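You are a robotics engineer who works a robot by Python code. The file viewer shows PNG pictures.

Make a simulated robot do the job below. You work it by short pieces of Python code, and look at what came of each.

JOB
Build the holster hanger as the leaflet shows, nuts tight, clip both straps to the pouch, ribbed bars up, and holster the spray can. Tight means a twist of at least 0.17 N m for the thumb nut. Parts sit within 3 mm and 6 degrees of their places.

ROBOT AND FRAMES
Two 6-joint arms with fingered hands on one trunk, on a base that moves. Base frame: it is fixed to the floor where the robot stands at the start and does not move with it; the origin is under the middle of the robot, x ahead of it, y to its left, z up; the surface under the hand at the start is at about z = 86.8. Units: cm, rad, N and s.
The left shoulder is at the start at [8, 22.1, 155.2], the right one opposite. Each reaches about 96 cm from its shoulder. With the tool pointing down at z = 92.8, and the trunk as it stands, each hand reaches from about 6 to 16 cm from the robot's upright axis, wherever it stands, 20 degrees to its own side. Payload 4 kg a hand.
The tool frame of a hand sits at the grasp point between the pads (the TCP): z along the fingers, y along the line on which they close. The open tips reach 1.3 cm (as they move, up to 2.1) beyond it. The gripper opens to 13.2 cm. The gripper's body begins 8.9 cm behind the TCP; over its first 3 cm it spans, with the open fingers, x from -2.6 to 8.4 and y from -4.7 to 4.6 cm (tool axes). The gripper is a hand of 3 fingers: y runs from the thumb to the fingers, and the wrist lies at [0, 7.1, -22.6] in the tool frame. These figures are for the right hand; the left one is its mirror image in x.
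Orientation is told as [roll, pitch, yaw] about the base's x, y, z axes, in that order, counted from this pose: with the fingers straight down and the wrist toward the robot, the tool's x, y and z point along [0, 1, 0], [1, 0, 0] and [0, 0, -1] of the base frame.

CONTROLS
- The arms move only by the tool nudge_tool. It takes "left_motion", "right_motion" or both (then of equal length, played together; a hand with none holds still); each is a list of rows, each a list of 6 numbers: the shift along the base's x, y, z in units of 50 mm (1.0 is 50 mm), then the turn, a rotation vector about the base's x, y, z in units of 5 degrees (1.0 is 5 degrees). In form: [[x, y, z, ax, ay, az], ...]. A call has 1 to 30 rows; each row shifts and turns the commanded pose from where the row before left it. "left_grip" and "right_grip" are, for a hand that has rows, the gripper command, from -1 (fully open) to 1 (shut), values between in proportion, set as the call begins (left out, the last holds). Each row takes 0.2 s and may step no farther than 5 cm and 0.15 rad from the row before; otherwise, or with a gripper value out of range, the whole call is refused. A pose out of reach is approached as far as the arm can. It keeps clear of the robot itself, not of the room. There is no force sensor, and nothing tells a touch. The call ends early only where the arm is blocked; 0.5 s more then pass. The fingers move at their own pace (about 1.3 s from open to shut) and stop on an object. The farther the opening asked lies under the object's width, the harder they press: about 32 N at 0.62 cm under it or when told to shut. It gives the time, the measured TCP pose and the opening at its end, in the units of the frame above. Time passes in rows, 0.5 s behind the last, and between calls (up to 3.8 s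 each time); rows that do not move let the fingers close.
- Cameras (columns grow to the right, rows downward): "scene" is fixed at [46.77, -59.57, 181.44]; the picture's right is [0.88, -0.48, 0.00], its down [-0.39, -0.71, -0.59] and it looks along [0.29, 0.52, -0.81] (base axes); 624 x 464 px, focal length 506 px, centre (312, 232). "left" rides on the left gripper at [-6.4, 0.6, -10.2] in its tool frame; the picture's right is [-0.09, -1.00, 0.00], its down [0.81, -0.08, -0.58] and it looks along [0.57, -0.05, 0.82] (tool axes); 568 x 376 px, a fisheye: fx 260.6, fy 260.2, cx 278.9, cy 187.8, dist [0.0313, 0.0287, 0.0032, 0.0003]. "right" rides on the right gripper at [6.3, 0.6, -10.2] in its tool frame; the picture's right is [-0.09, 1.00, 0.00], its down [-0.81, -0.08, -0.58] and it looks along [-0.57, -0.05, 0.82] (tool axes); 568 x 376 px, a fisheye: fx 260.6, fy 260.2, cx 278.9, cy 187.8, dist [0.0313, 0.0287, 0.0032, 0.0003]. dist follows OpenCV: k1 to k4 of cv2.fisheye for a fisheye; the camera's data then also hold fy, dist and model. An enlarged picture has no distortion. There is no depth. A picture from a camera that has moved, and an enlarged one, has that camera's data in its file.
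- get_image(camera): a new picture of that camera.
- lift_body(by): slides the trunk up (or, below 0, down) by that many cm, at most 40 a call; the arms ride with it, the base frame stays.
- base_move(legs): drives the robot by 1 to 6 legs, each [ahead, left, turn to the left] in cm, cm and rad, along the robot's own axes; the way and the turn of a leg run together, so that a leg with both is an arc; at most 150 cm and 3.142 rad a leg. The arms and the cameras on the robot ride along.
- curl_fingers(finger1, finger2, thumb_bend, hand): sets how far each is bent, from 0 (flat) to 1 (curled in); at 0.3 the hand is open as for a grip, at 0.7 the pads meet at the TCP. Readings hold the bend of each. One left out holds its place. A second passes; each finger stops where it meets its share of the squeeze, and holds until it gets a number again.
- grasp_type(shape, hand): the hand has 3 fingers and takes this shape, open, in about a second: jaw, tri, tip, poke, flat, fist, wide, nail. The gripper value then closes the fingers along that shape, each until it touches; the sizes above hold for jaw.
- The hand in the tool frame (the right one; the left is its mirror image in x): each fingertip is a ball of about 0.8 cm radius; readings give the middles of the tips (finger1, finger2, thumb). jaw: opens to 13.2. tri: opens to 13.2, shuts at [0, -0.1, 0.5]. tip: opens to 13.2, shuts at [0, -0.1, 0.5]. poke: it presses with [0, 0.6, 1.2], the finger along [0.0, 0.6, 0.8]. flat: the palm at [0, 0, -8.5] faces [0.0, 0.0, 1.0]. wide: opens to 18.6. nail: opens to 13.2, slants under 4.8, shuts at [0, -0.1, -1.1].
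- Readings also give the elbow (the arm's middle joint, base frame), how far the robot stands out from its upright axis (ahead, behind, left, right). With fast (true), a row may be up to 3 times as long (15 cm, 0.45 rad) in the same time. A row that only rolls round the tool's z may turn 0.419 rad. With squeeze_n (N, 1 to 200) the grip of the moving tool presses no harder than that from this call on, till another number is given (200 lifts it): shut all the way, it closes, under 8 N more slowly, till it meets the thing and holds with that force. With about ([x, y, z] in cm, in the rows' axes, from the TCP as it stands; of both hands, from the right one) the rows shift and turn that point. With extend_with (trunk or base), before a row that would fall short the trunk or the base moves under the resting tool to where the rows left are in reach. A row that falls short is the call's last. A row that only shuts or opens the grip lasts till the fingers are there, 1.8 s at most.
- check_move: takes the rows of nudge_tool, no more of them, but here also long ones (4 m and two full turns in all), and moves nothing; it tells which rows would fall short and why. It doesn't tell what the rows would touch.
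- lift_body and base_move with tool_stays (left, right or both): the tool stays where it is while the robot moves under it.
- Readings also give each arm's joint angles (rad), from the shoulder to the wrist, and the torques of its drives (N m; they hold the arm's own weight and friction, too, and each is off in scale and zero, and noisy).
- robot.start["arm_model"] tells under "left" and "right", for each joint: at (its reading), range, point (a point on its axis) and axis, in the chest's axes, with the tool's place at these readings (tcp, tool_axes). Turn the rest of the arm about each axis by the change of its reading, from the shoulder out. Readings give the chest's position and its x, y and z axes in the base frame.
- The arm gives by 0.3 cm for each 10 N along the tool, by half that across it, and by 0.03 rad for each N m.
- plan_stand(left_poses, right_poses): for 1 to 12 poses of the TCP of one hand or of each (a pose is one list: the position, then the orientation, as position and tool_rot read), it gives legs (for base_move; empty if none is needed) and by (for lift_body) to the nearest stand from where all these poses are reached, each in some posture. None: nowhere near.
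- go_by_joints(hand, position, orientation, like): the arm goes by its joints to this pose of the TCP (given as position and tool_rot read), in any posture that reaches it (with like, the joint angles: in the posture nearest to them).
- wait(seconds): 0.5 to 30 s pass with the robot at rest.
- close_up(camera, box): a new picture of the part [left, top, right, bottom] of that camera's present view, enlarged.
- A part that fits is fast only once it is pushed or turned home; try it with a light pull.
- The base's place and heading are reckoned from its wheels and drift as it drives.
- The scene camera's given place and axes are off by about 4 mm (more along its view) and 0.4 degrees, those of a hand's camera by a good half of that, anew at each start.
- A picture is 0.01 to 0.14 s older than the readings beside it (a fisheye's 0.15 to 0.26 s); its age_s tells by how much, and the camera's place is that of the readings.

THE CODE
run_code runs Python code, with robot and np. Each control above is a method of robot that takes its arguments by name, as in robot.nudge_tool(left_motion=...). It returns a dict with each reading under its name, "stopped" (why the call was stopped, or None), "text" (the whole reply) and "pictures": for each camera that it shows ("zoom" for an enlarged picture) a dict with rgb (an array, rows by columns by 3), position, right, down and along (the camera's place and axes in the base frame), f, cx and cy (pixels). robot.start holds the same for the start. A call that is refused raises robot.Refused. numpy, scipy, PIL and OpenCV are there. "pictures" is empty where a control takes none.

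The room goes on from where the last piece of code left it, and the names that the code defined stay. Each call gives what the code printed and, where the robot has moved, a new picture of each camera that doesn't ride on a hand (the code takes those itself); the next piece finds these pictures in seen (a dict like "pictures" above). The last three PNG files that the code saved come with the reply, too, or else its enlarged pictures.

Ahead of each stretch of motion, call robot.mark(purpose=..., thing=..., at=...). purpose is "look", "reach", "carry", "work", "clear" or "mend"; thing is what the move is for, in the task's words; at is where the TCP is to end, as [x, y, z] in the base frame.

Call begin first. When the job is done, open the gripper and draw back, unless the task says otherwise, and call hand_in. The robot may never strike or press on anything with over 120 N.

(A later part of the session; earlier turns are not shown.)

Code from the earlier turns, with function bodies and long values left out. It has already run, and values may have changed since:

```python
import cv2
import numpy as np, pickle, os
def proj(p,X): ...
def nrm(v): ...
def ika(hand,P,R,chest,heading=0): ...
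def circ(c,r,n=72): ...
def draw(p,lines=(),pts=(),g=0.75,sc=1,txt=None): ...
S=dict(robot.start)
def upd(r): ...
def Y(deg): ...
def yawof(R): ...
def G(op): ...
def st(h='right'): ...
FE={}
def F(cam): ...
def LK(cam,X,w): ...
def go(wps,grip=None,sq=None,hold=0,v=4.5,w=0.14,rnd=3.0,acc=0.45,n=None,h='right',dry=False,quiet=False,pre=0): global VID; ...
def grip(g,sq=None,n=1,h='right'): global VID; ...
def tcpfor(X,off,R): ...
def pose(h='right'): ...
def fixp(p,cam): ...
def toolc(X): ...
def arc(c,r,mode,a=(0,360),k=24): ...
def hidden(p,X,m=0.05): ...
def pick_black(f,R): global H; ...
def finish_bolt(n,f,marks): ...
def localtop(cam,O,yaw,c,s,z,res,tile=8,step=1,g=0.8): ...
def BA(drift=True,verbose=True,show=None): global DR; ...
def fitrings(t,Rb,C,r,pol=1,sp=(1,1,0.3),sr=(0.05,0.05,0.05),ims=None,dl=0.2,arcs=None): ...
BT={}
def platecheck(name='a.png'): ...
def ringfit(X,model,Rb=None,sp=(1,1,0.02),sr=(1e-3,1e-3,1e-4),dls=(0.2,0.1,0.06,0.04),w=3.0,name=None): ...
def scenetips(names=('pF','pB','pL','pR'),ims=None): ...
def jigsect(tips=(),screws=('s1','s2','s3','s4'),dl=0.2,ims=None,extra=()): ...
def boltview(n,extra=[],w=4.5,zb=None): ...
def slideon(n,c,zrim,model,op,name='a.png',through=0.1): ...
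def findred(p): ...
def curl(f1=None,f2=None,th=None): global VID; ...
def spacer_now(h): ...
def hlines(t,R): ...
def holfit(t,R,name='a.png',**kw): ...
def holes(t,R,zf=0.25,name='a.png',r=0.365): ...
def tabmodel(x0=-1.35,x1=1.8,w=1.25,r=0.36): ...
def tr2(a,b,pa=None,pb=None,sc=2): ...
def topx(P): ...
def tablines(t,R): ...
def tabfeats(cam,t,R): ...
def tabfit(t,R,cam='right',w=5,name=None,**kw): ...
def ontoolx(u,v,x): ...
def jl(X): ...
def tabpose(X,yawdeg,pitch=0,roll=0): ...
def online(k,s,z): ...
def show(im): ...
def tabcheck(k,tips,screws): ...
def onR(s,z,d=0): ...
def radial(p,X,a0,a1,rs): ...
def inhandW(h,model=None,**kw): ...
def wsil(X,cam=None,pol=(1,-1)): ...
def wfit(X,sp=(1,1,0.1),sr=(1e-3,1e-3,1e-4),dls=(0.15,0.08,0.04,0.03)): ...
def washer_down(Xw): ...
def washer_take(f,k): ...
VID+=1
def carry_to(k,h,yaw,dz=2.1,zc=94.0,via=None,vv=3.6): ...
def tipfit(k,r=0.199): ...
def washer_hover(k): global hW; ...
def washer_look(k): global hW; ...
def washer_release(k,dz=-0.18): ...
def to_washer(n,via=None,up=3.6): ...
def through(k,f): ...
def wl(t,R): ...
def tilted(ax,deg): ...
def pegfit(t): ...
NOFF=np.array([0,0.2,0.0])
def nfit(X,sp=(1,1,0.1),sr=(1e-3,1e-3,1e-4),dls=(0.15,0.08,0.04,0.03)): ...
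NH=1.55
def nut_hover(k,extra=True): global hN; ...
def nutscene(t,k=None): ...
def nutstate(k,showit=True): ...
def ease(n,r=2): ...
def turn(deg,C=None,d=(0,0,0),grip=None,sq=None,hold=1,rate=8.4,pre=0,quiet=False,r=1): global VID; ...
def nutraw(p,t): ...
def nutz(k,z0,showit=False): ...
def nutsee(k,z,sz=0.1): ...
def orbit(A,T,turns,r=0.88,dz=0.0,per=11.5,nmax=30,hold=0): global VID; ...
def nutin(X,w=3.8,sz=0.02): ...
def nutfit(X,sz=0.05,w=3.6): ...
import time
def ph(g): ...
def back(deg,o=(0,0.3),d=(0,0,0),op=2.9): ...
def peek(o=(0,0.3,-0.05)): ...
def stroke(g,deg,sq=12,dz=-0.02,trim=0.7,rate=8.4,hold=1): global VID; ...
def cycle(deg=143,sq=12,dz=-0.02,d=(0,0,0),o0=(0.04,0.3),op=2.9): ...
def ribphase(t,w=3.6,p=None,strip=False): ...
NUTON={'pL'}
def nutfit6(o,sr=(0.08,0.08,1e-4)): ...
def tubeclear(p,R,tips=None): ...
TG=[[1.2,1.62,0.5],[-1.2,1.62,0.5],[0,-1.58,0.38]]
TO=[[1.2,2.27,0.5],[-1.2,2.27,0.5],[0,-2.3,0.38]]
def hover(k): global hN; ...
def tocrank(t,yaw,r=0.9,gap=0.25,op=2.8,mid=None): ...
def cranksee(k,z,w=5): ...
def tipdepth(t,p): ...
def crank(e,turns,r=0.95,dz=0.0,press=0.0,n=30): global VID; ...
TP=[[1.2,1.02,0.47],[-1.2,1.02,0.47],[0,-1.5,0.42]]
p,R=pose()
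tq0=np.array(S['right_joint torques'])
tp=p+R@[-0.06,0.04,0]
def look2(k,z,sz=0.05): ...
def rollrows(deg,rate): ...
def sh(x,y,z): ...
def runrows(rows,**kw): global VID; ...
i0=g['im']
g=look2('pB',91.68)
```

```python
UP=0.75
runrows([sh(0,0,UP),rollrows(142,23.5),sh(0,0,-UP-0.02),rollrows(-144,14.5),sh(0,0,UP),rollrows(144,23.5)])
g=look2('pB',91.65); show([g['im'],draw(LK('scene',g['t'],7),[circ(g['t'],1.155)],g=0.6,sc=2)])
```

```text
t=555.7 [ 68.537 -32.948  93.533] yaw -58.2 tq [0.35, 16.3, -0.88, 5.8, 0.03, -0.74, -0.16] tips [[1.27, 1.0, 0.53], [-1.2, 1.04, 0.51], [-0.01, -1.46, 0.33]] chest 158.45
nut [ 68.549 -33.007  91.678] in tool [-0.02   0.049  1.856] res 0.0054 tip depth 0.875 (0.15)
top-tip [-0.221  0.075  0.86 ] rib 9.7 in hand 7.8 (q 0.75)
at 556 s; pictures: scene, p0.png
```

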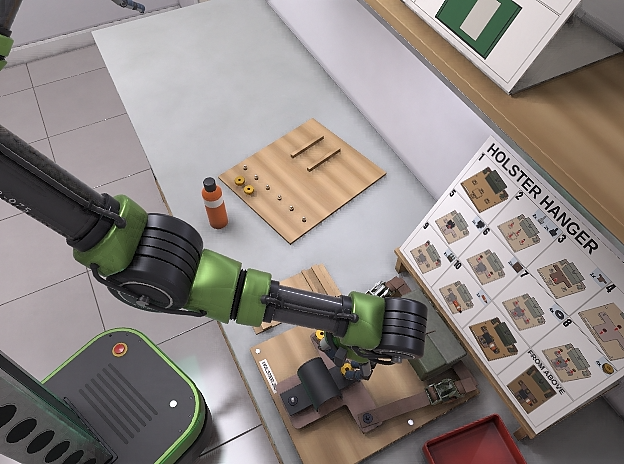

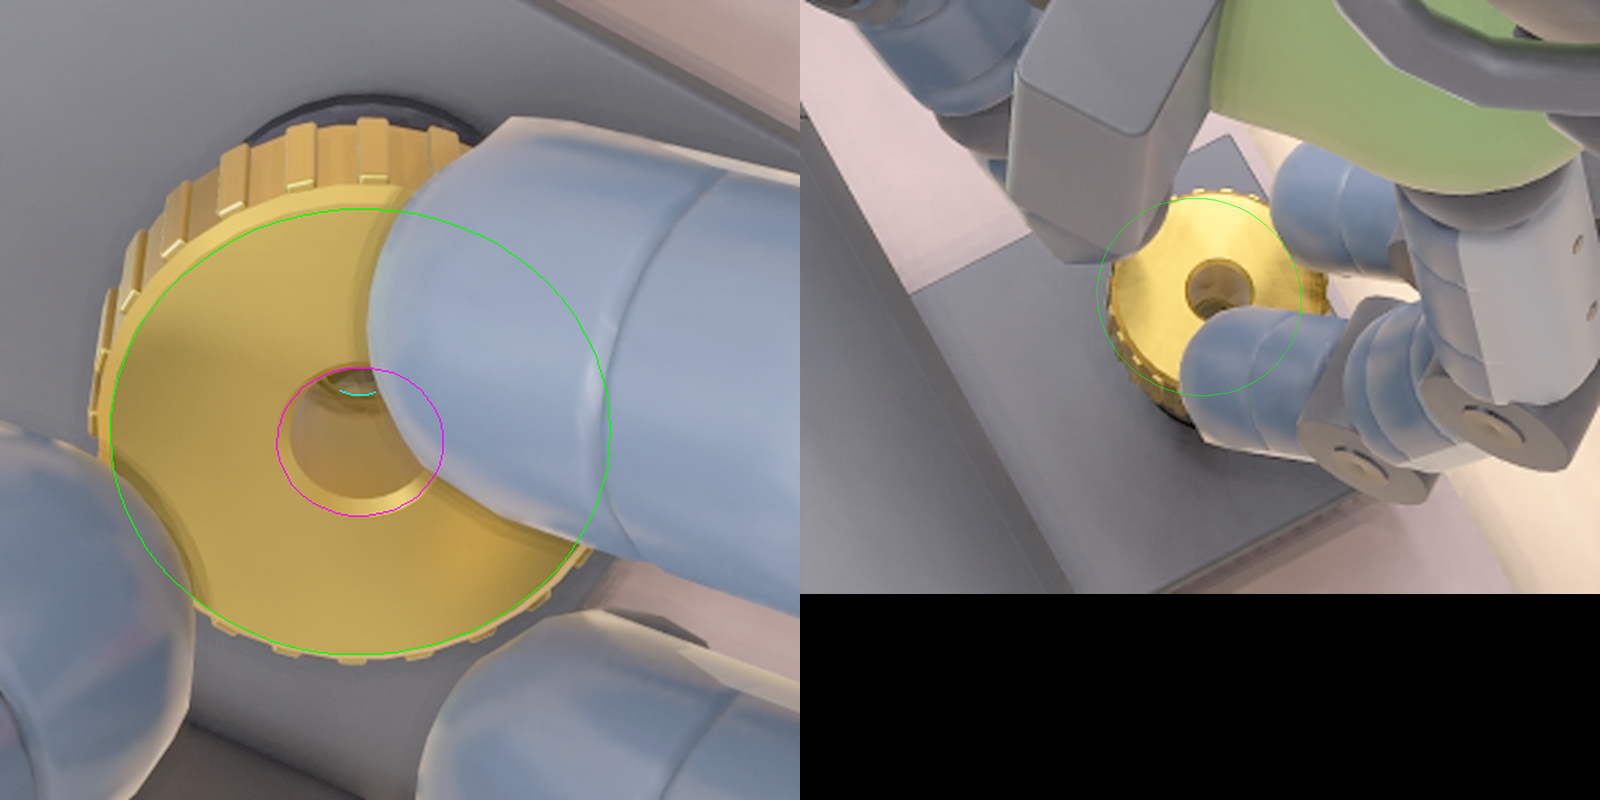

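```python
def nutfit(X,sz=0.05,w=3.6,quiet=False,rng=0.25):
    X=np.array(X,float); p=LK('right',X,w); img=p['rgb'].astype(np.float32); G_=cv2.GaussianBlur(img,(0,0),1.2).sum(2)
    gx=cv2.Sobel(G_,cv2.CV_32F,1,0); gy=cv2.Sobel(G_,cv2.CV_32F,0,1); from scipy.ndimage import map_coordinates
    P1,N1,_=arc([0,0,0],1.155,0,k=90); P2,N2,_=arc([0,0,0],0.385,0,k=60); P=np.r_[P1,P2]; N=np.r_[N1,N2]; ok=~hidden(p,P+X,0.12); P,N=P[ok],N[ok]
    d=nrm(X-p['position']); e1=nrm(np.cross(d,[0,0,1])); e2=np.cross(d,e1); nn=proj(p,P+X+0.01*N)-proj(p,P+X); nn/=np.linalg.norm(nn,axis=1)[:,None]
    def T(x): return X+x[0]*e1+x[1]*e2+x[2]*d
    def sc(x):
        uv=proj(p,P+T(x)); a=map_coordinates(gx,uv.T[::-1],order=1); b=map_coordinates(gy,uv.T[::-1],order=1)
        return -np.mean(np.sqrt(np.abs(a*nn[:,0]+b*nn[:,1])+2))*(1-0.02*((T(x)[2]-X[2])/max(sz,0.02)/2)**2)
    gr=[(sc((a,b,c)),a,b,c) for a in np.arange(-rng,rng+.001,0.025) for b in np.arange(-rng,rng+.001,0.025) for c in(0,)]; gr.sort()
    from scipy.optimize import minimize
    rs=[minimize(sc,[a,b,c],method='Nelder-Mead',options=dict(initial_simplex=np.array([a,b,c])+np.r_[np.zeros((1,3)),np.diag([0.015,0.015,0.1])],xatol=0.002,fatol=1e-3)) for _,a,b,_c in gr[:6] for c in(-0.2,0,0.2)]
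    r=min(rs,key=lambda r:r.fun); t=T(r.x); dd,Pd,q_=tipdepth(t,p)
    if not quiet: print('nut',t,'in tool',toolc(t),'score %.1f'%-r.fun,'tip depth %.3f (%.2f)'%(dd,q_))
    return dict(t=t,d=dd,q=q_,res=-r.fun,im=draw(p,[circ(t,1.155),circ(t,0.385),Pd],g=0.55))
import cv2
t0=time.time(); g=nutfit(np.r_[BT['pB'][:2]+[-0.1,0.05],91.75],sz=0.2); print(time.time()-t0); show(g['im'])
```

```text
nut [ 68.673 -32.954  91.917] in tool [0.113 0.07  1.617] score 13.4 tip depth 0.850 (0.12)
2.102783679962158
at 556 s; pictures: p1.png
```

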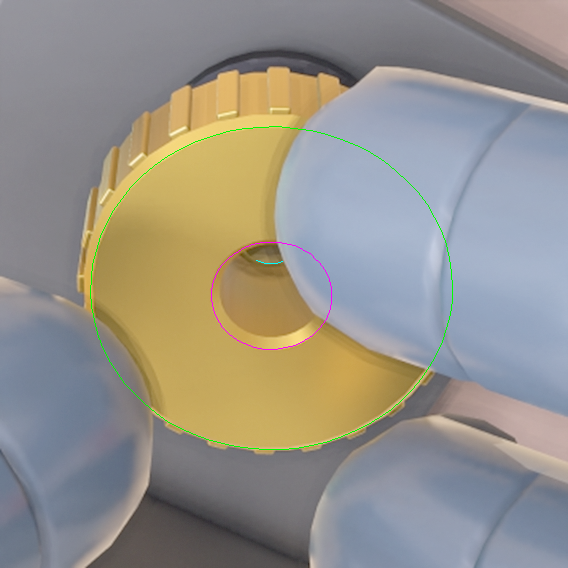

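```python
def spin(deg=144,dz=-0.035,d=(0,0),up=None):
    up=UP if up is None else up
    runrows([sh(d[0],d[1],-up+dz),rollrows(-deg,14.5),sh(0,0,up),rollrows(deg,23.5)])
R=pose()[1]; dd=R@[0.06,0.02,0]
for i in range(3):
    spin(d=dd[:2] if i==0 else (0,0)); g=nutfit(pose()[0]+pose()[1]@[0.05,0.05,1.65],sz=0.15); print(ph(g))
show(g['im'])
```

```text
t=560.5 [ 68.726 -33.032  93.414] yaw -58.2 tq [0.28, 17.35, 0.84, 5.55, 0.02, -0.79, -0.31] tips [[1.23, 1.0, 0.61], [-1.28, 1.01, 0.55], [-0.01, -1.46, 0.33]] chest 158.45
nut [ 68.823 -33.058  91.794] in tool [0.072 0.066 1.62 ] score 12.4 tip depth 0.835 (0.14)
rib 3.1 in hand 1.3 (q 0.70)
t=565.3 [ 68.737 -33.064  93.363] yaw -58.1 tq [0.3, 17.03, -0.77, 5.6, 0.05, -0.88, -0.31] tips [[1.16, 1.02, 0.52], [-1.28, 1.01, 0.55], [0.0, -1.64, 0.43]] chest 158.45
nut [ 68.828 -33.049  91.781] in tool [0.089 0.023 1.583] score 12.9 tip depth 0.800 (0.14)
rib 14.1 in hand 12.2 (q 0.72)
t=570.1 [ 68.703 -33.069  93.369] yaw -58.2 tq [0.0, 17.13, -0.48, 5.66, -0.02, -0.76, -0.21] tips [[1.18, 0.93, 0.52], [-1.28, 1.01, 0.55], [0.0, -1.64, 0.43]] chest 158.45
nut [ 68.798 -33.063  91.809] in tool [0.089 0.03  1.56 ] score 12.7 tip depth 0.780 (0.13)
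rib 4.4 in hand 2.6 (q 0.67)
at 570 s; pictures: scene, p2.png
```

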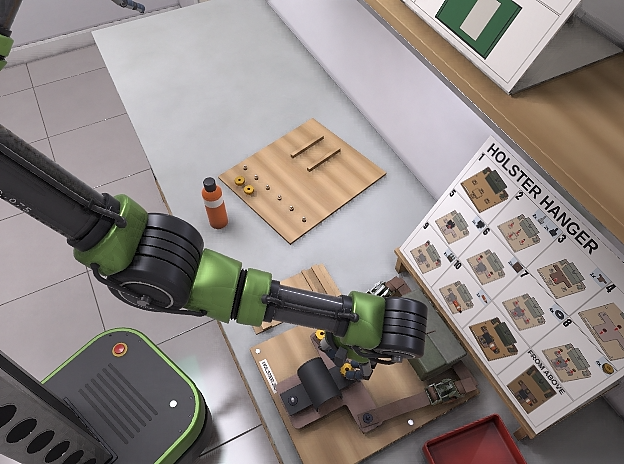

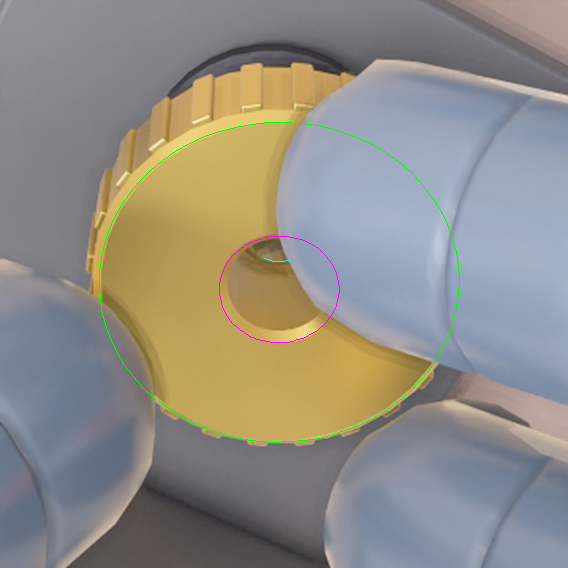

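```python
def spins(n,deg=144,dz=-0.035,up2=None,stop=0.5,o=(0.05,0.05,1.75)):
    global UP
    g=None
    for i in range(n):
        d=(0,0)
        if g is not None:
            e=toolc(g['t'])[:2]-[0.05,0.05]; d=(pose()[1]@np.r_[e*(np.abs(e)>0.1)*0.6,0])[:2]
        u2=UP if up2 is None else up2
        runrows([sh(d[0],d[1],-UP+dz),rollrows(-deg,14.5),sh(0,0,u2),rollrows(deg,23.5)]); UP=u2
        g=nutfit(pose()[0]+pose()[1]@np.array(o),sz=0.15); print(ph(g))
        if g['d']<stop and g['q']>0.08: break
    show(g['im']); return g
g=spins(4,up2=1.0,dz=-0.025)
```

```text
t=574.9 [ 68.634 -32.934  93.638] yaw -58.0 tq [0.06, 16.91, -0.32, 6.14, 0.14, -0.81, -0.32] tips [[1.23, 1.0, 0.61], [-1.21, 1.06, 0.48], [0.0, -1.64, 0.43]] chest 158.45
nut [ 68.705 -32.971  91.746] in tool [0.045 0.061 1.892] score 13.0 tip depth 0.750 (0.11)
rib 1.6 in hand 14.6 (q 0.74)
t=579.7 [ 68.699 -32.944  93.565] yaw -58.1 tq [-0.19, 17.23, -0.89, 5.57, 0.09, -0.68, -0.29] tips [[1.23, 1.0, 0.61], [-1.21, 1.06, 0.48], [0.0, -1.64, 0.43]] chest 158.45
nut [ 68.766 -32.951  91.688] in tool [0.056 0.03  1.877] score 12.4 tip depth 0.730 (0.16)
rib 9.6 in hand 7.7 (q 0.74)
t=584.5 [ 68.705 -32.953  93.603] yaw -58.1 tq [-0.42, 16.48, -0.62, 6.39, 0.09, -0.64, -0.12] tips [[1.23, 1.0, 0.61], [-1.21, 1.06, 0.48], [0.0, -1.64, 0.43]] chest 158.45
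nut [ 68.777 -32.959  91.66 ] in tool [0.065 0.031 1.942] score 11.9 tip depth 0.700 (0.18)
rib 9.4 in hand 7.5 (q 0.76)
t=589.3 [ 68.702 -33.011  93.571] yaw -58.1 tq [-0.07, 17.32, -1.19, 6.16, 0.15, -0.8, -0.3] tips [[1.15, 0.91, 0.45], [-1.21, 1.06, 0.48], [0.0, -1.64, 0.43]] chest 158.45
nut [ 68.778 -32.995  91.74 ] in tool [0.076 0.016 1.831] score 12.1 tip depth 0.670 (0.19)
rib 5.8 in hand 4.0 (q 0.73)
at 589 s; pictures: scene, p3.png
```

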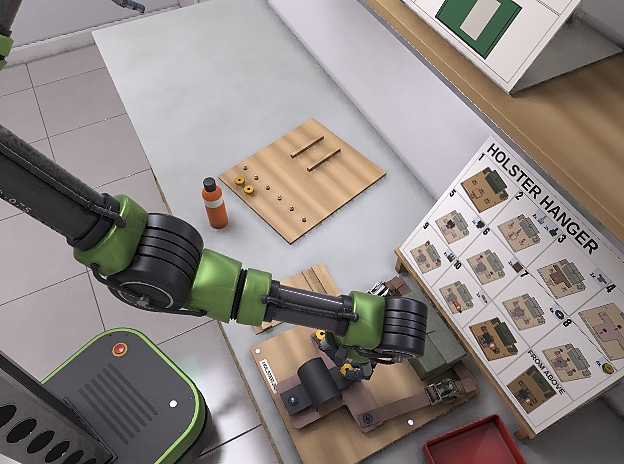

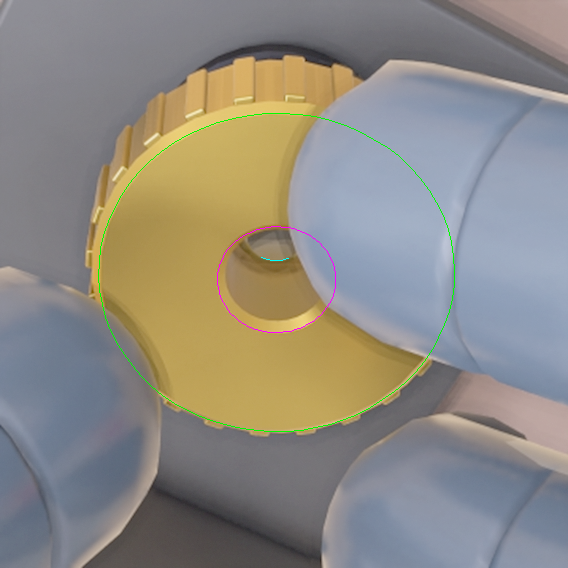

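```python
def spins(n,deg=144,dz=-0.025,up2=None,stop=0.3,o=(0.05,0.05,1.85),last=None,oc=(0.05,0.04)):
    global UP
    g=last; a0=None if last is None else ribphase(last['t'])[0]
    for i in range(n):
        d=(0,0)
        if g is not None:
            e=toolc(g['t'])[:2]-oc; d=(pose()[1]@np.r_[e*(np.abs(e)>0.08)*0.6,0])[:2]
        u2=UP if up2 is None else up2; d0=None if g is None else g['d']
        rows=[sh(d[0],d[1],-UP+dz),rollrows(-deg,14.5),sh(0,0,u2),rollrows(deg,23.5)]
        runrows(rows); UP=u2
        g=nutfit(pose()[0]+pose()[1]@np.array(o),sz=0.15); a=ribphase(g['t'])[0]; print('rib %.1f'%a)
        if g['d']<stop and g['q']>0.08: break
        if a0 is not None and abs((a-a0+7.5)%15-7.5)<1.0 and d0-g['d']<0.012: print('no longer turning'); break
        a0=a
    show(g['im']); return g
g=spins(5,last=g,stop=0.5)
```

```text
t=594.1 [ 68.747 -32.94   93.488] yaw -58.1 tq [-0.13, 15.7, -0.35, 6.14, 0.02, -0.79, -0.26] tips [[1.15, 0.91, 0.45], [-1.21, 1.06, 0.48], [0.0, -1.64, 0.43]] chest 158.45
nut [ 68.819 -32.962  91.632] in tool [0.054 0.046 1.856] score 12.3 tip depth 0.645 (0.17)
rib 14.1
t=598.9 [ 68.737 -32.954  93.513] yaw -58.1 tq [0.78, 17.36, -0.21, 5.81, 0.15, -0.72, -0.19] tips [[1.13, 0.94, 0.62], [-1.21, 1.06, 0.48], [0.0, -1.64, 0.43]] chest 158.45
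nut [ 68.82  -32.949  91.534] in tool [0.076 0.029 1.979] score 11.8 tip depth 0.610 (0.21)
rib 7.8
t=603.8 [ 68.669 -32.939  93.479] yaw -58.0 tq [-0.37, 16.8, -0.3, 6.14, 0.04, -0.56, -0.18] tips [[1.13, 0.86, 0.46], [-1.21, 1.06, 0.48], [-0.01, -1.49, 0.47]] chest 158.45
nut [ 68.795 -32.973  91.633] in tool [0.094 0.088 1.846] score 11.9 tip depth 0.595 (0.14)
rib 10.9
t=608.6 [ 68.7   -32.983  93.486] yaw -58.2 tq [0.17, 16.98, -1.28, 6.49, 0.08, -0.77, -0.24] tips [[1.17, 1.04, 0.5], [-1.21, 1.06, 0.48], [-0.01, -1.49, 0.47]] chest 158.45
nut [ 68.778 -32.967  91.643] in tool [0.08  0.019 1.844] score 13.2 tip depth 0.580 (0.21)
rib 9.2
t=613.4 [ 68.652 -32.977  93.466] yaw -58.1 tq [1.62, 15.67, 0.07, 6.1, 0.18, -0.77, -0.14] tips [[1.17, 1.04, 0.5], [-1.24, 0.98, 0.62], [-0.01, -1.49, 0.47]] chest 158.45
nut [ 68.772 -32.961  91.631] in tool [0.113 0.04  1.835] score 13.0 tip depth 0.580 (0.22)
rib 5.8
at 613 s; pictures: scene, p4.png
```

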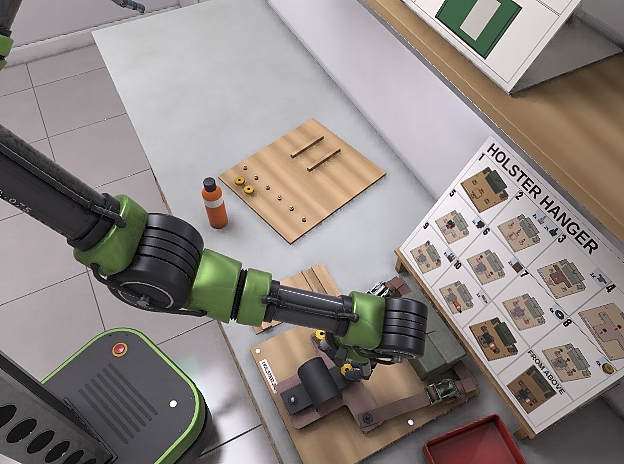

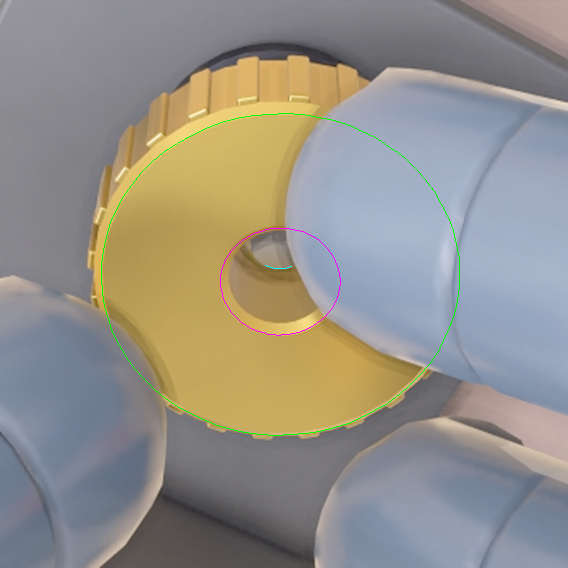

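```python
def around(t,yaw,o=(0,0.28,0.0),op=2.8):
    p,R=pose(); R1=Y(yaw); tp=tcpfor(t,o,R1)
    print('tube',tubeclear(tp,R1,TO))
    go([(np.r_[tp[:2],p[2]-0.3],R1),(tp,R1)],v=[0.5,0.7],rnd=0.2,hold=1,grip=G(op),sq=200,pre=1)
    return peek(o)
g=around(g['t']-[0.04,0.02,0.08],-58); show(g['im'])
```

```text
tube 0.1870875063172469
rows 7 margin 0.01 can 35.9 every row is in reach
t=615.2 at [ 68.721 -32.82   91.504] err [ 0.137 -0.076 -0.047] rot err [-0.38 -0.14 -0.14] yaw -58.1 open 2.71 chest z 158.45
nut [ 68.812 -32.996  91.436] in tool [-0.016  0.197  0.07 ] score 12.7 tip depth 0.555 (0.29)
rib 5.4 in hand 3.6 (q 0.72) tips [[1.26, 2.23, 0.49], [-1.24, 2.11, 0.59], [0.04, -2.37, 0.4]]
at 615 s; pictures: scene, p5.png
```

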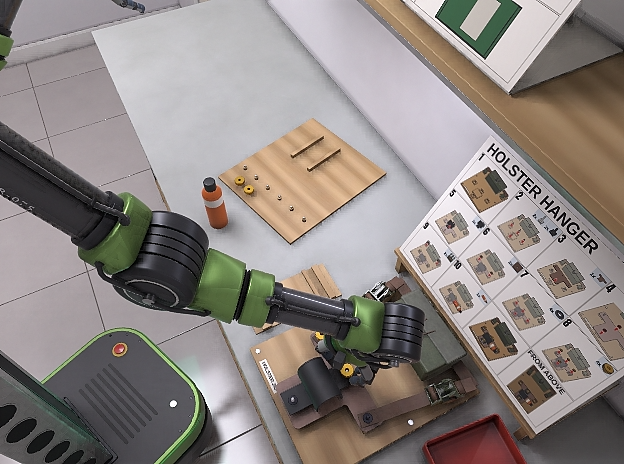

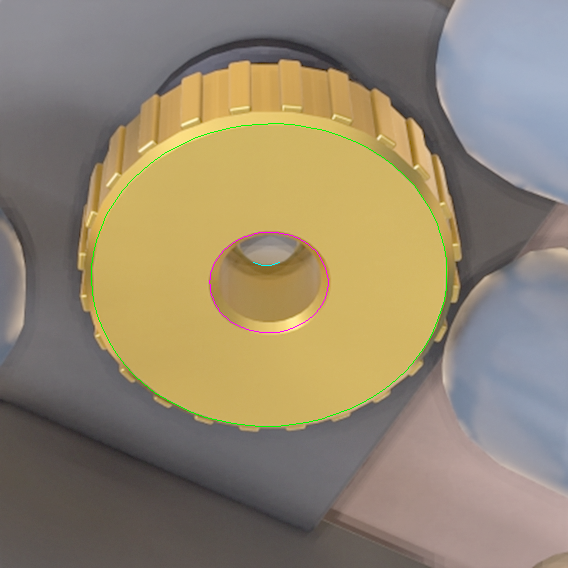

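```python
i0=g['im']; r0=S['right_tool_rot'][2]; print(S['right_joint torques']); stroke(g,52,sq=28,dz=-0.02,trim=0.3,rate=7,hold=0); print('wind-up rad',S['right_tool_rot'][2]-(r0-np.radians(52))); g=peek((0,0.25,0.03)); show([i0,g['im']])
```

```text
[0.27, 16.59, -0.79, 5.94, 0.14, -0.53, -0.3]
t=618.8 [ 68.874 -32.737  91.399] yaw -109.83 open 1.58 tq [-1.25, 13.93, -0.79, 6.04, 0.77, -0.86, 0.14] J7 1.162
wind-up rad 0.005571211037051604
nut [ 68.789 -32.965  91.435] in tool [-0.002  0.244 -0.034] score 17.2 tip depth 0.555 (0.41)
rib 13.7 in hand 3.5 (q 0.88) tips [[1.29, 1.52, 0.5], [-1.25, 1.59, 0.52], [0.01, -1.5, 0.27]]
at 619 s; pictures: scene, p6.png
```

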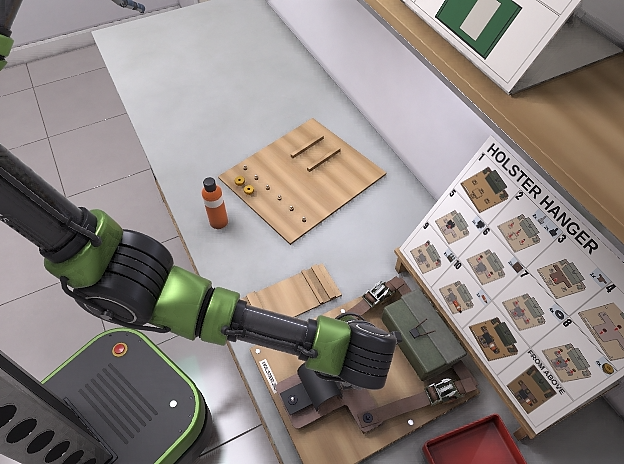

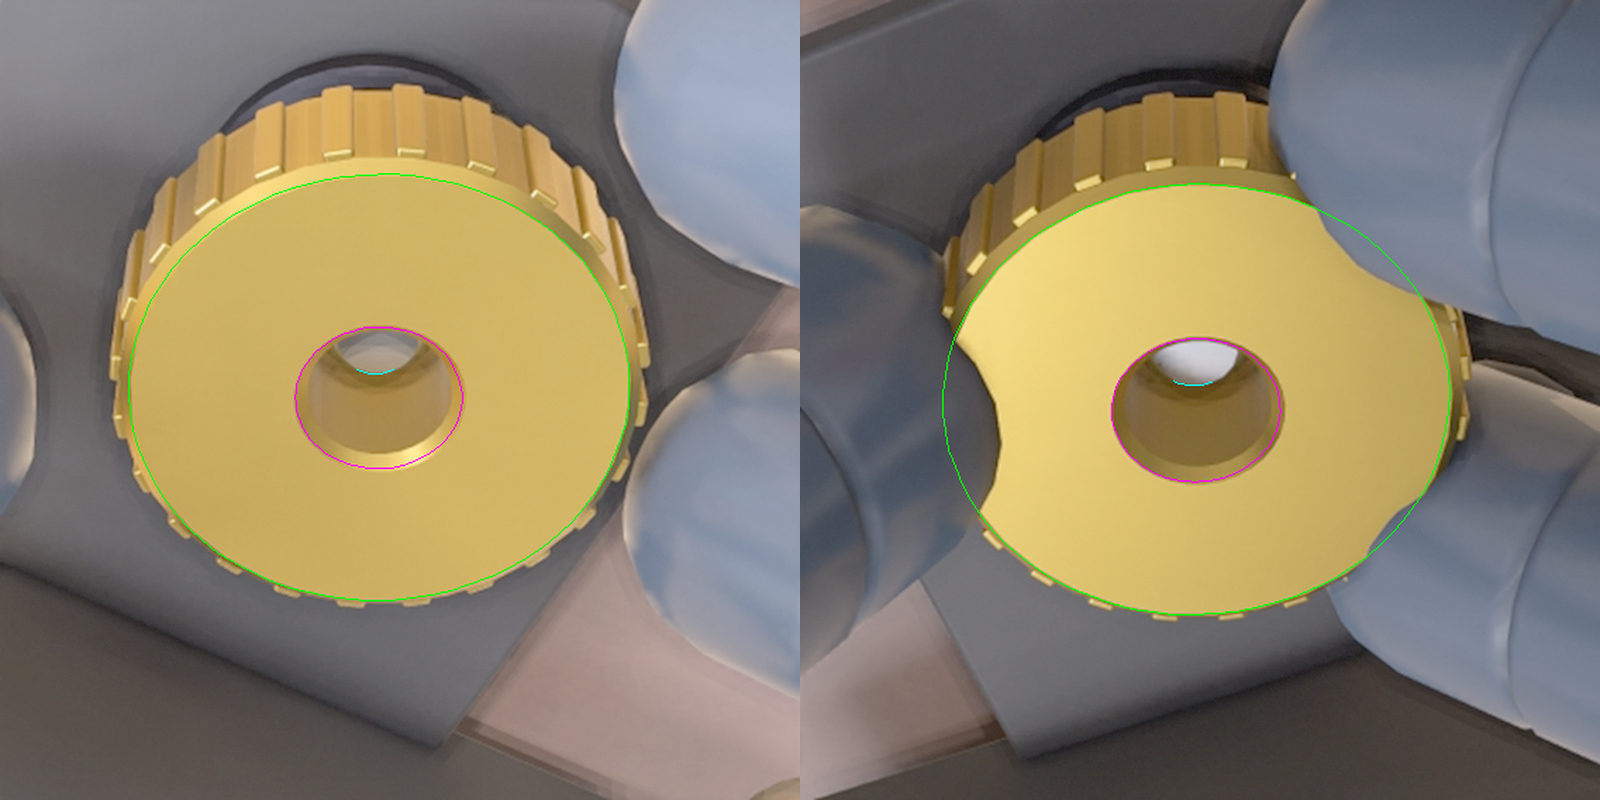

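```python
def tighten(deg=52,sq=28,o=(0,0.25),op=2.8,d=(0,0,0)):
    back(deg,o=o,op=op,d=d); g=peek((0,0.25,0.03)); i0=g['im']; a0=ribphase(g['t'])[0]; r0=S['right_tool_rot'][2]; y0=yawof(pose()[1])
    stroke(g,deg,sq=sq,dz=0,trim=0.3,rate=7,hold=0); print('wind-up rad %.4f'%((S['right_tool_rot'][2]-(r0-np.radians(deg))+np.pi)%(2*np.pi)-np.pi)); g=peek((0,0.25,0.03)); a1=ribphase(g['t'])[0]
    print('nut turned (mod 15) %.1f; hand %.1f'%((a0-a1)%15,((y0-yawof(pose()[1]))%360)%15)); show([i0,g['im']]); return g
g=tighten()
```

```text
t=622.2 [ 68.652 -32.817  91.562] yaw -58.0 open 2.72 tq [-0.09, 17.26, -0.75, 5.68, 0.0, -0.89, -0.2] q [0.979, 0.501, 0.0, 0.787, 0.258, -1.937, 0.382] chest 158.45
nut [ 68.805 -33.036  91.476] in tool [0.014 0.266 0.086] score 12.4 tip depth 0.540 (0.29)
rib 14.2 in hand 12.2 (q 0.70) tips [[1.19, 2.15, 0.54], [-1.25, 2.11, 0.42], [0.04, -2.27, 0.36]]
t=625.8 [ 68.896 -32.711  91.511] yaw -109.65 open 1.75 tq [0.41, 14.39, -0.3, 7.36, 0.34, -0.67, 0.15] J7 1.159
wind-up rad 0.0046
nut [ 68.776 -33.041  91.496] in tool [-0.002  0.351  0.017] score 16.3 tip depth 0.540 (0.38)
rib 0.3 in hand 4.9 (q 0.96) tips [[1.26, 1.55, 0.56], [-1.17, 1.67, 0.39], [-0.03, -1.34, 0.32]]
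nut turned (mod 15) 13.9; hand 6.7
at 626 s; pictures: scene, p7.png
```

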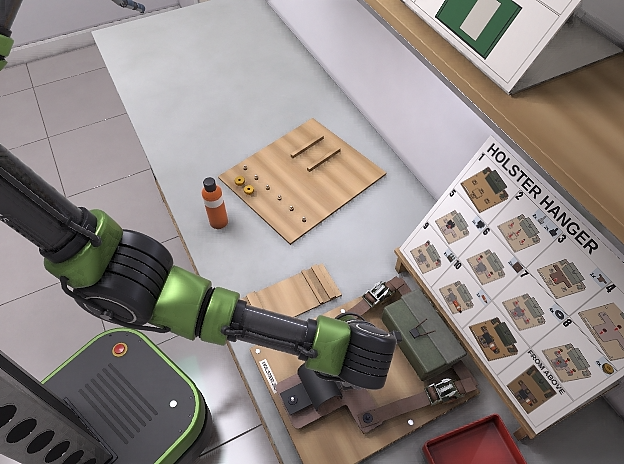

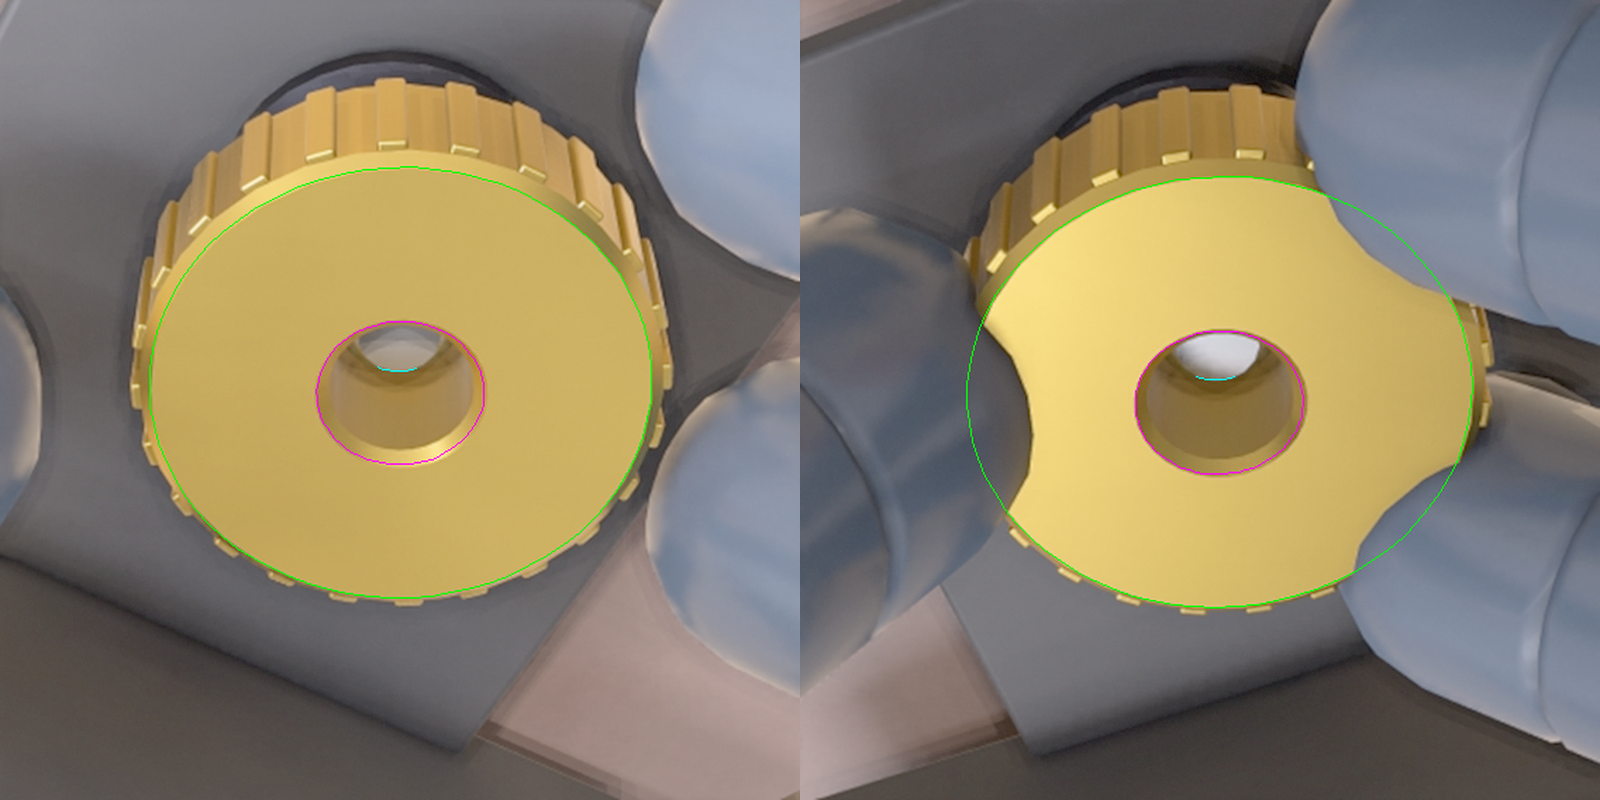

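```python
NUTON.add('pB')
for k in('n2','n1'):
    s=nutraw(LK('scene',FE[k],4),FE[k]); print(k,s['t']-FE[k],s['res'])
p,R=pose(); X=np.r_[FE['n2'][:2],88.33]; R1=Y(-138); tp=tcpfor(X,NOFF,R1)
W=[(p+[0.1,0,3.0],Y(-108)),(np.r_[72.5,-12,95],Y(-118)),(tp+[0.6,-2,5.0],Y(-135)),(tp+[0,0,2.2],R1)]
P,RR,mg=go(W,v=[1.5,4.5,4.5,1.5],rnd=[1.0,6,2],dry=True); print(mg.round(2))
robot.mark(purpose='reach',thing='thumb nut',at=tp.tolist())
go(W,grip=G(3.05),sq=200,pre=1,v=[1.5,4.5,4.5,1.5],rnd=[1.0,6,2],hold=1)
g=nutfit(X,sz=0.1,rng=0.35); t=g['t']; print(t-X); show([g['im'],draw(LK('right',X,8),[circ(t,1.155)],g=0.7)])
```

```text
n2 [-0.067 -0.273 -0.   ] 0.0042053899861347385
n1 [-0.12  -0.274 -0.   ] 0.004354399556881757
rows 17 margin 0.2 can 2.7 every row is in reach
[0.36 0.35 0.31 0.28 0.33 0.39 0.46 0.55 0.64 0.74 0.84 0.78 0.63 0.46 0.31 0.26 0.22 0.2 ]
rows 19 margin 0.2 can 2.7 every row is in reach
t=631.5 at [72.984 18.694 90.548] err [-0.06  -0.116  0.018] rot err [ 0.09 -0.15 -0.27] yaw -138.3 open 3.08 chest z 158.48
nut [72.787 18.299 88.492] in tool [0.162 0.416 2.055] score 25.5 tip depth 1.070 (0.13)
[-0.108 -0.378  0.162]
at 632 s; pictures: scene, p8.png
```

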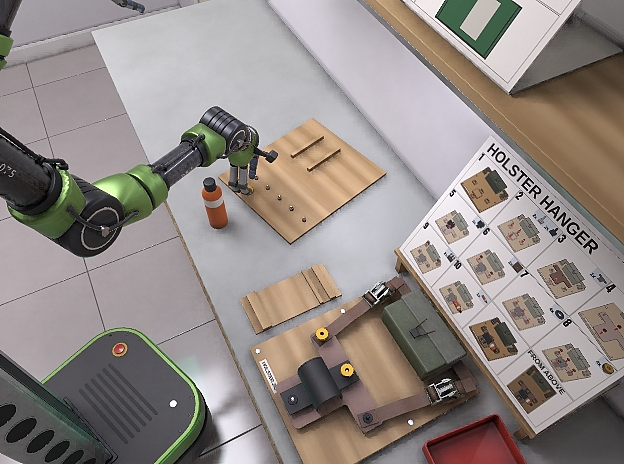

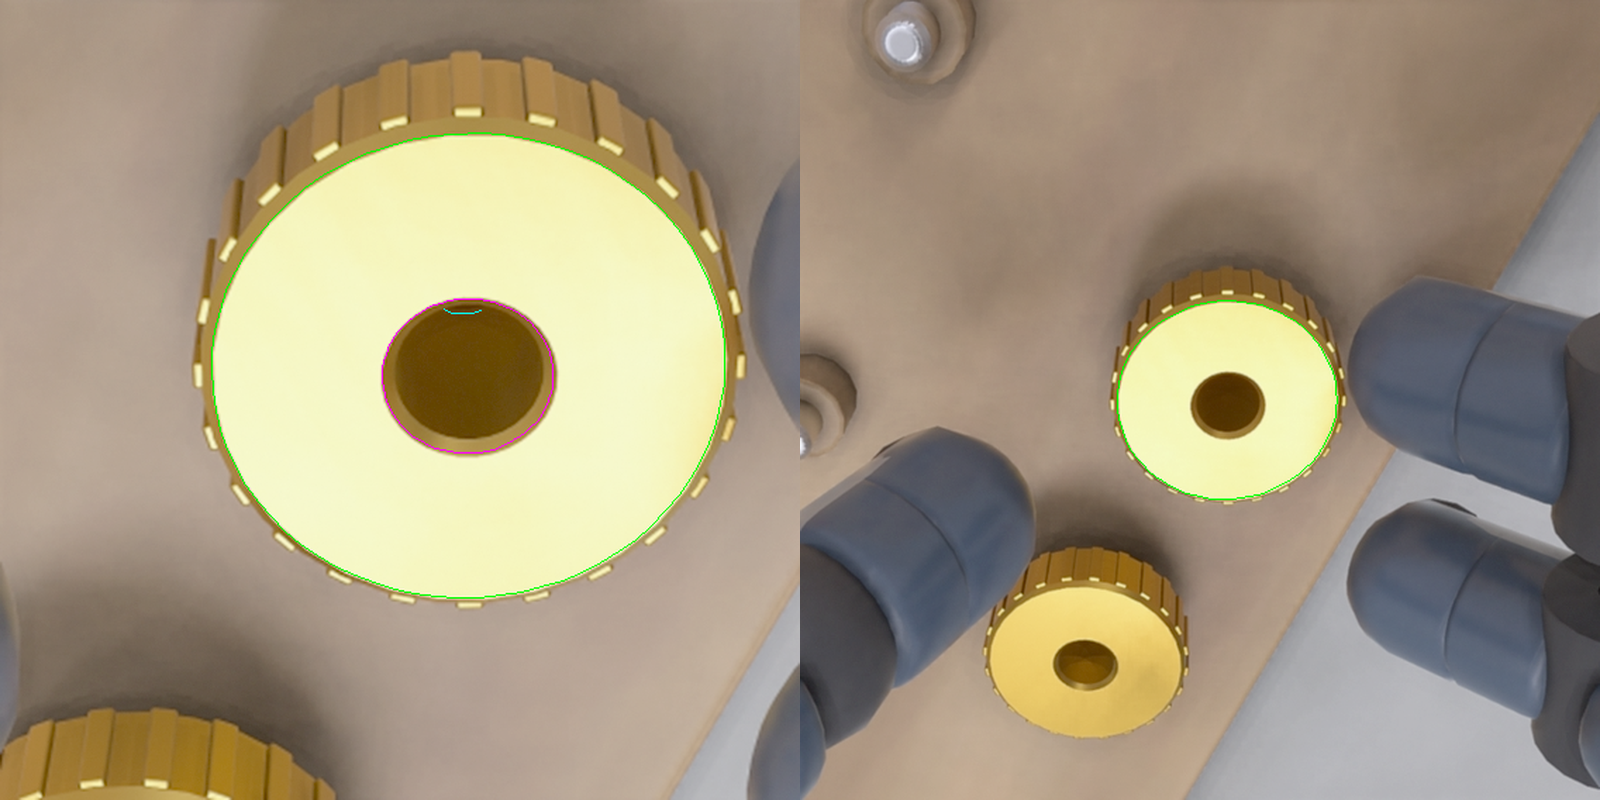

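```python
def atz(t,z):
    c=fixp(F('right'),'right')['position']; return c+(t-c)*(z-c[2])/(t[2]-c[2])
t=atz(g['t'],88.38); tp=tcpfor(t,[0,0.25,0.0],R1); p,R=pose()
go([(np.r_[tp[:2],p[2]-0.7],R1),(tp,R1)],v=[0.6,0.7],rnd=0.3,hold=1)
g=nutfit(pose()[0]+pose()[1]@[0,0.25,0],sz=0.06); show(g['im'])
o=toolc(g['t'])
if abs(o[0])<0.16 and abs(o[1]-0.25)<0.2 and abs(o[2])<0.2:
    grip(1,sq=10,n=2); f=nutfit6((0,0.25,0)); show(f['im'])
```

```text
rows 6 margin 0.2 can 1.5 every row is in reach
t=633.0 at [73.013 18.526 88.303] err [ 0.076  0.017 -0.077] rot err [ 0.1  -0.17 -0.26] yaw -138.3 open 3.08 chest z 158.48
nut [72.829 18.325 88.267] in tool [0.027 0.272 0.035] score 26.1 tip depth 0.975 (0.46)
t=634.5 [73.026 18.527 88.297] rpy [   0.11    0.23 -138.2 ] open 1.82 tips [[1.21, 1.56, 0.49], [-1.16, 1.68, 0.48], [-0.07, -1.51, 0.37]] bend [0.65, 0.65, 0.65] chest [14.82, 11.13, 158.48]
nut [72.752 18.357 88.365] in tool [-0.056  0.317 -0.069] score 18.8 tip depth 0.970 (0.42)
 [72.761 18.341 88.385] tilt [ 1.4 -2.5] yaw -0.0 sd [0.016 0.02  0.039] [0.9 0.9 0. ] res 0.004 n 97
in tool [-0.038  0.321 -0.09 ] axis in tool [-0.01   0.046 -0.999]
at 634 s; pictures: scene, p9.png, p10.png
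```

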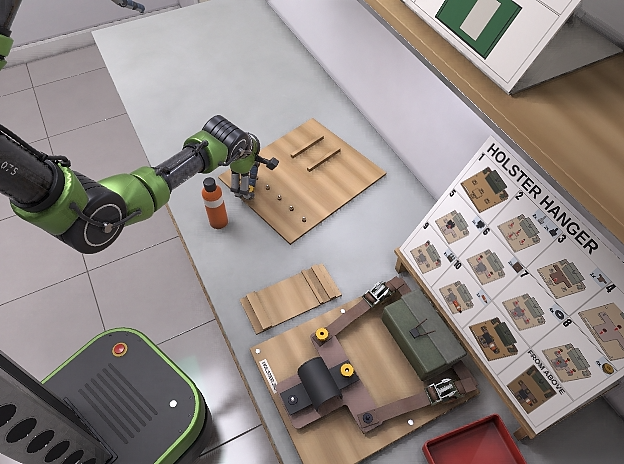

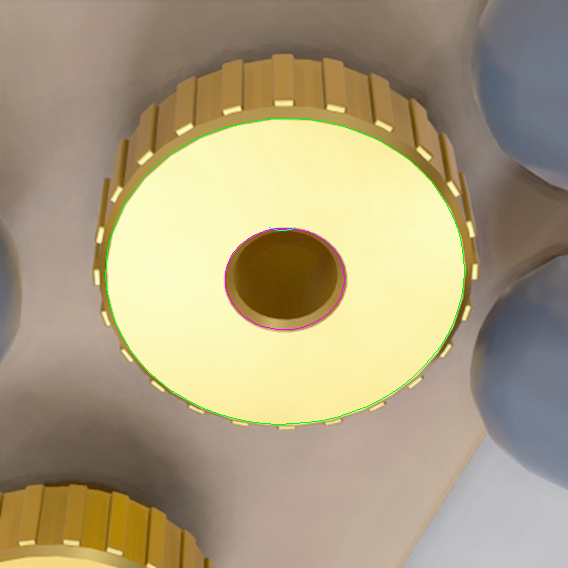

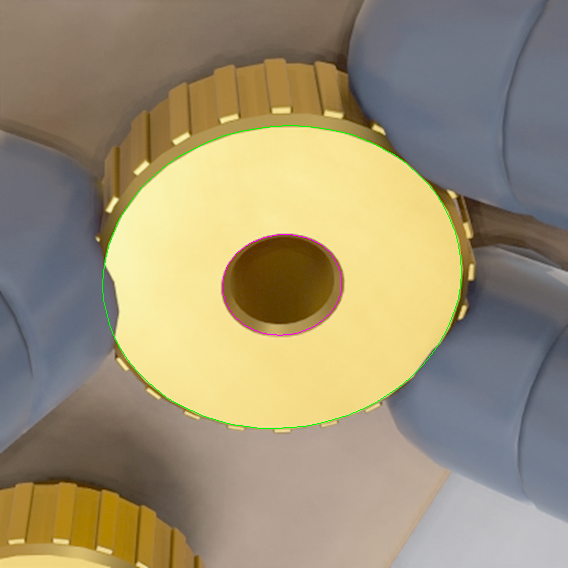

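```python
hN=np.array([-0.04,0.32,-0.08]); p,R=pose(); R1=Y(-94); tp=tcpfor(BT['pF']+[0,0,0.6+NH],hN+[0,-0.04,0],R1)
W=[(p+[0.3,0,3.0],R),(np.r_[72,-2,94.5],Y(-125)),(np.r_[57.8,-24,94.2],Y(-112)),(tp+[0,0.8,0.8],Y(-98)),(tp,R1)]
kw=dict(v=[1.2,4.5,4.5,3.5,0.8],rnd=[1.5,8,5,0.8])
P,RR,mg=go(W,dry=True,**kw); print(mg.round(2),min(tubeclear(a,b.as_matrix(),TG) for a,b in zip(P,RR)))
if mg.min()>0.0:
    robot.mark(purpose='carry',thing='thumb nut',at=(tp-[0,0,1.15]).tolist()); go(W,hold=1,**kw); f,b=hover('pF')
```

```text
rows 18 margin 0.03 can 1.5 every row is in reach
[0.23 0.22 0.21 0.21 0.36 0.53 0.7  0.85 0.79 0.69 0.59 0.49 0.38 0.28 0.18 0.09 0.04 0.03 0.03] 1.192945063884713
rows 19 margin 0.03 can 1.5 every row is in reach
t=639.1 at [ 57.544 -32.423  92.946] err [-0.066 -0.089  0.059] rot err [-0.37  0.26  0.36] yaw -93.6 open 1.83 chest z 158.44
   s1 [-0.005  0.003] res 0.006
   s4 [ 0.011 -0.002] res 0.014
jigsect [ 0.074 -0.002 -0.032] [-0.01 -0.01 -0.03] res [0.004]
nut [ 57.586 -32.716  93.036] in tool [-0.014  0.293 -0.12 ] score 10.3 tip depth 0.970 (0.12)
 [ 57.605 -32.719  93.042] tilt [ 1.2 -0. ] yaw -0.0 sd [0.026 0.007 0.041] [1. 1. 0.] res 0.002 n 97
in tool [ 0.006  0.295 -0.126] axis in tool [-0.003  0.027 -1.   ]
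bottom-tip [ 0.055 -0.077  0.675] top-tip [ 0.055 -0.108  2.224]
scene top-tip [ 0.047 -0.017  2.224] 0.0159
at 639 s; pictures: scene, p11.png
```

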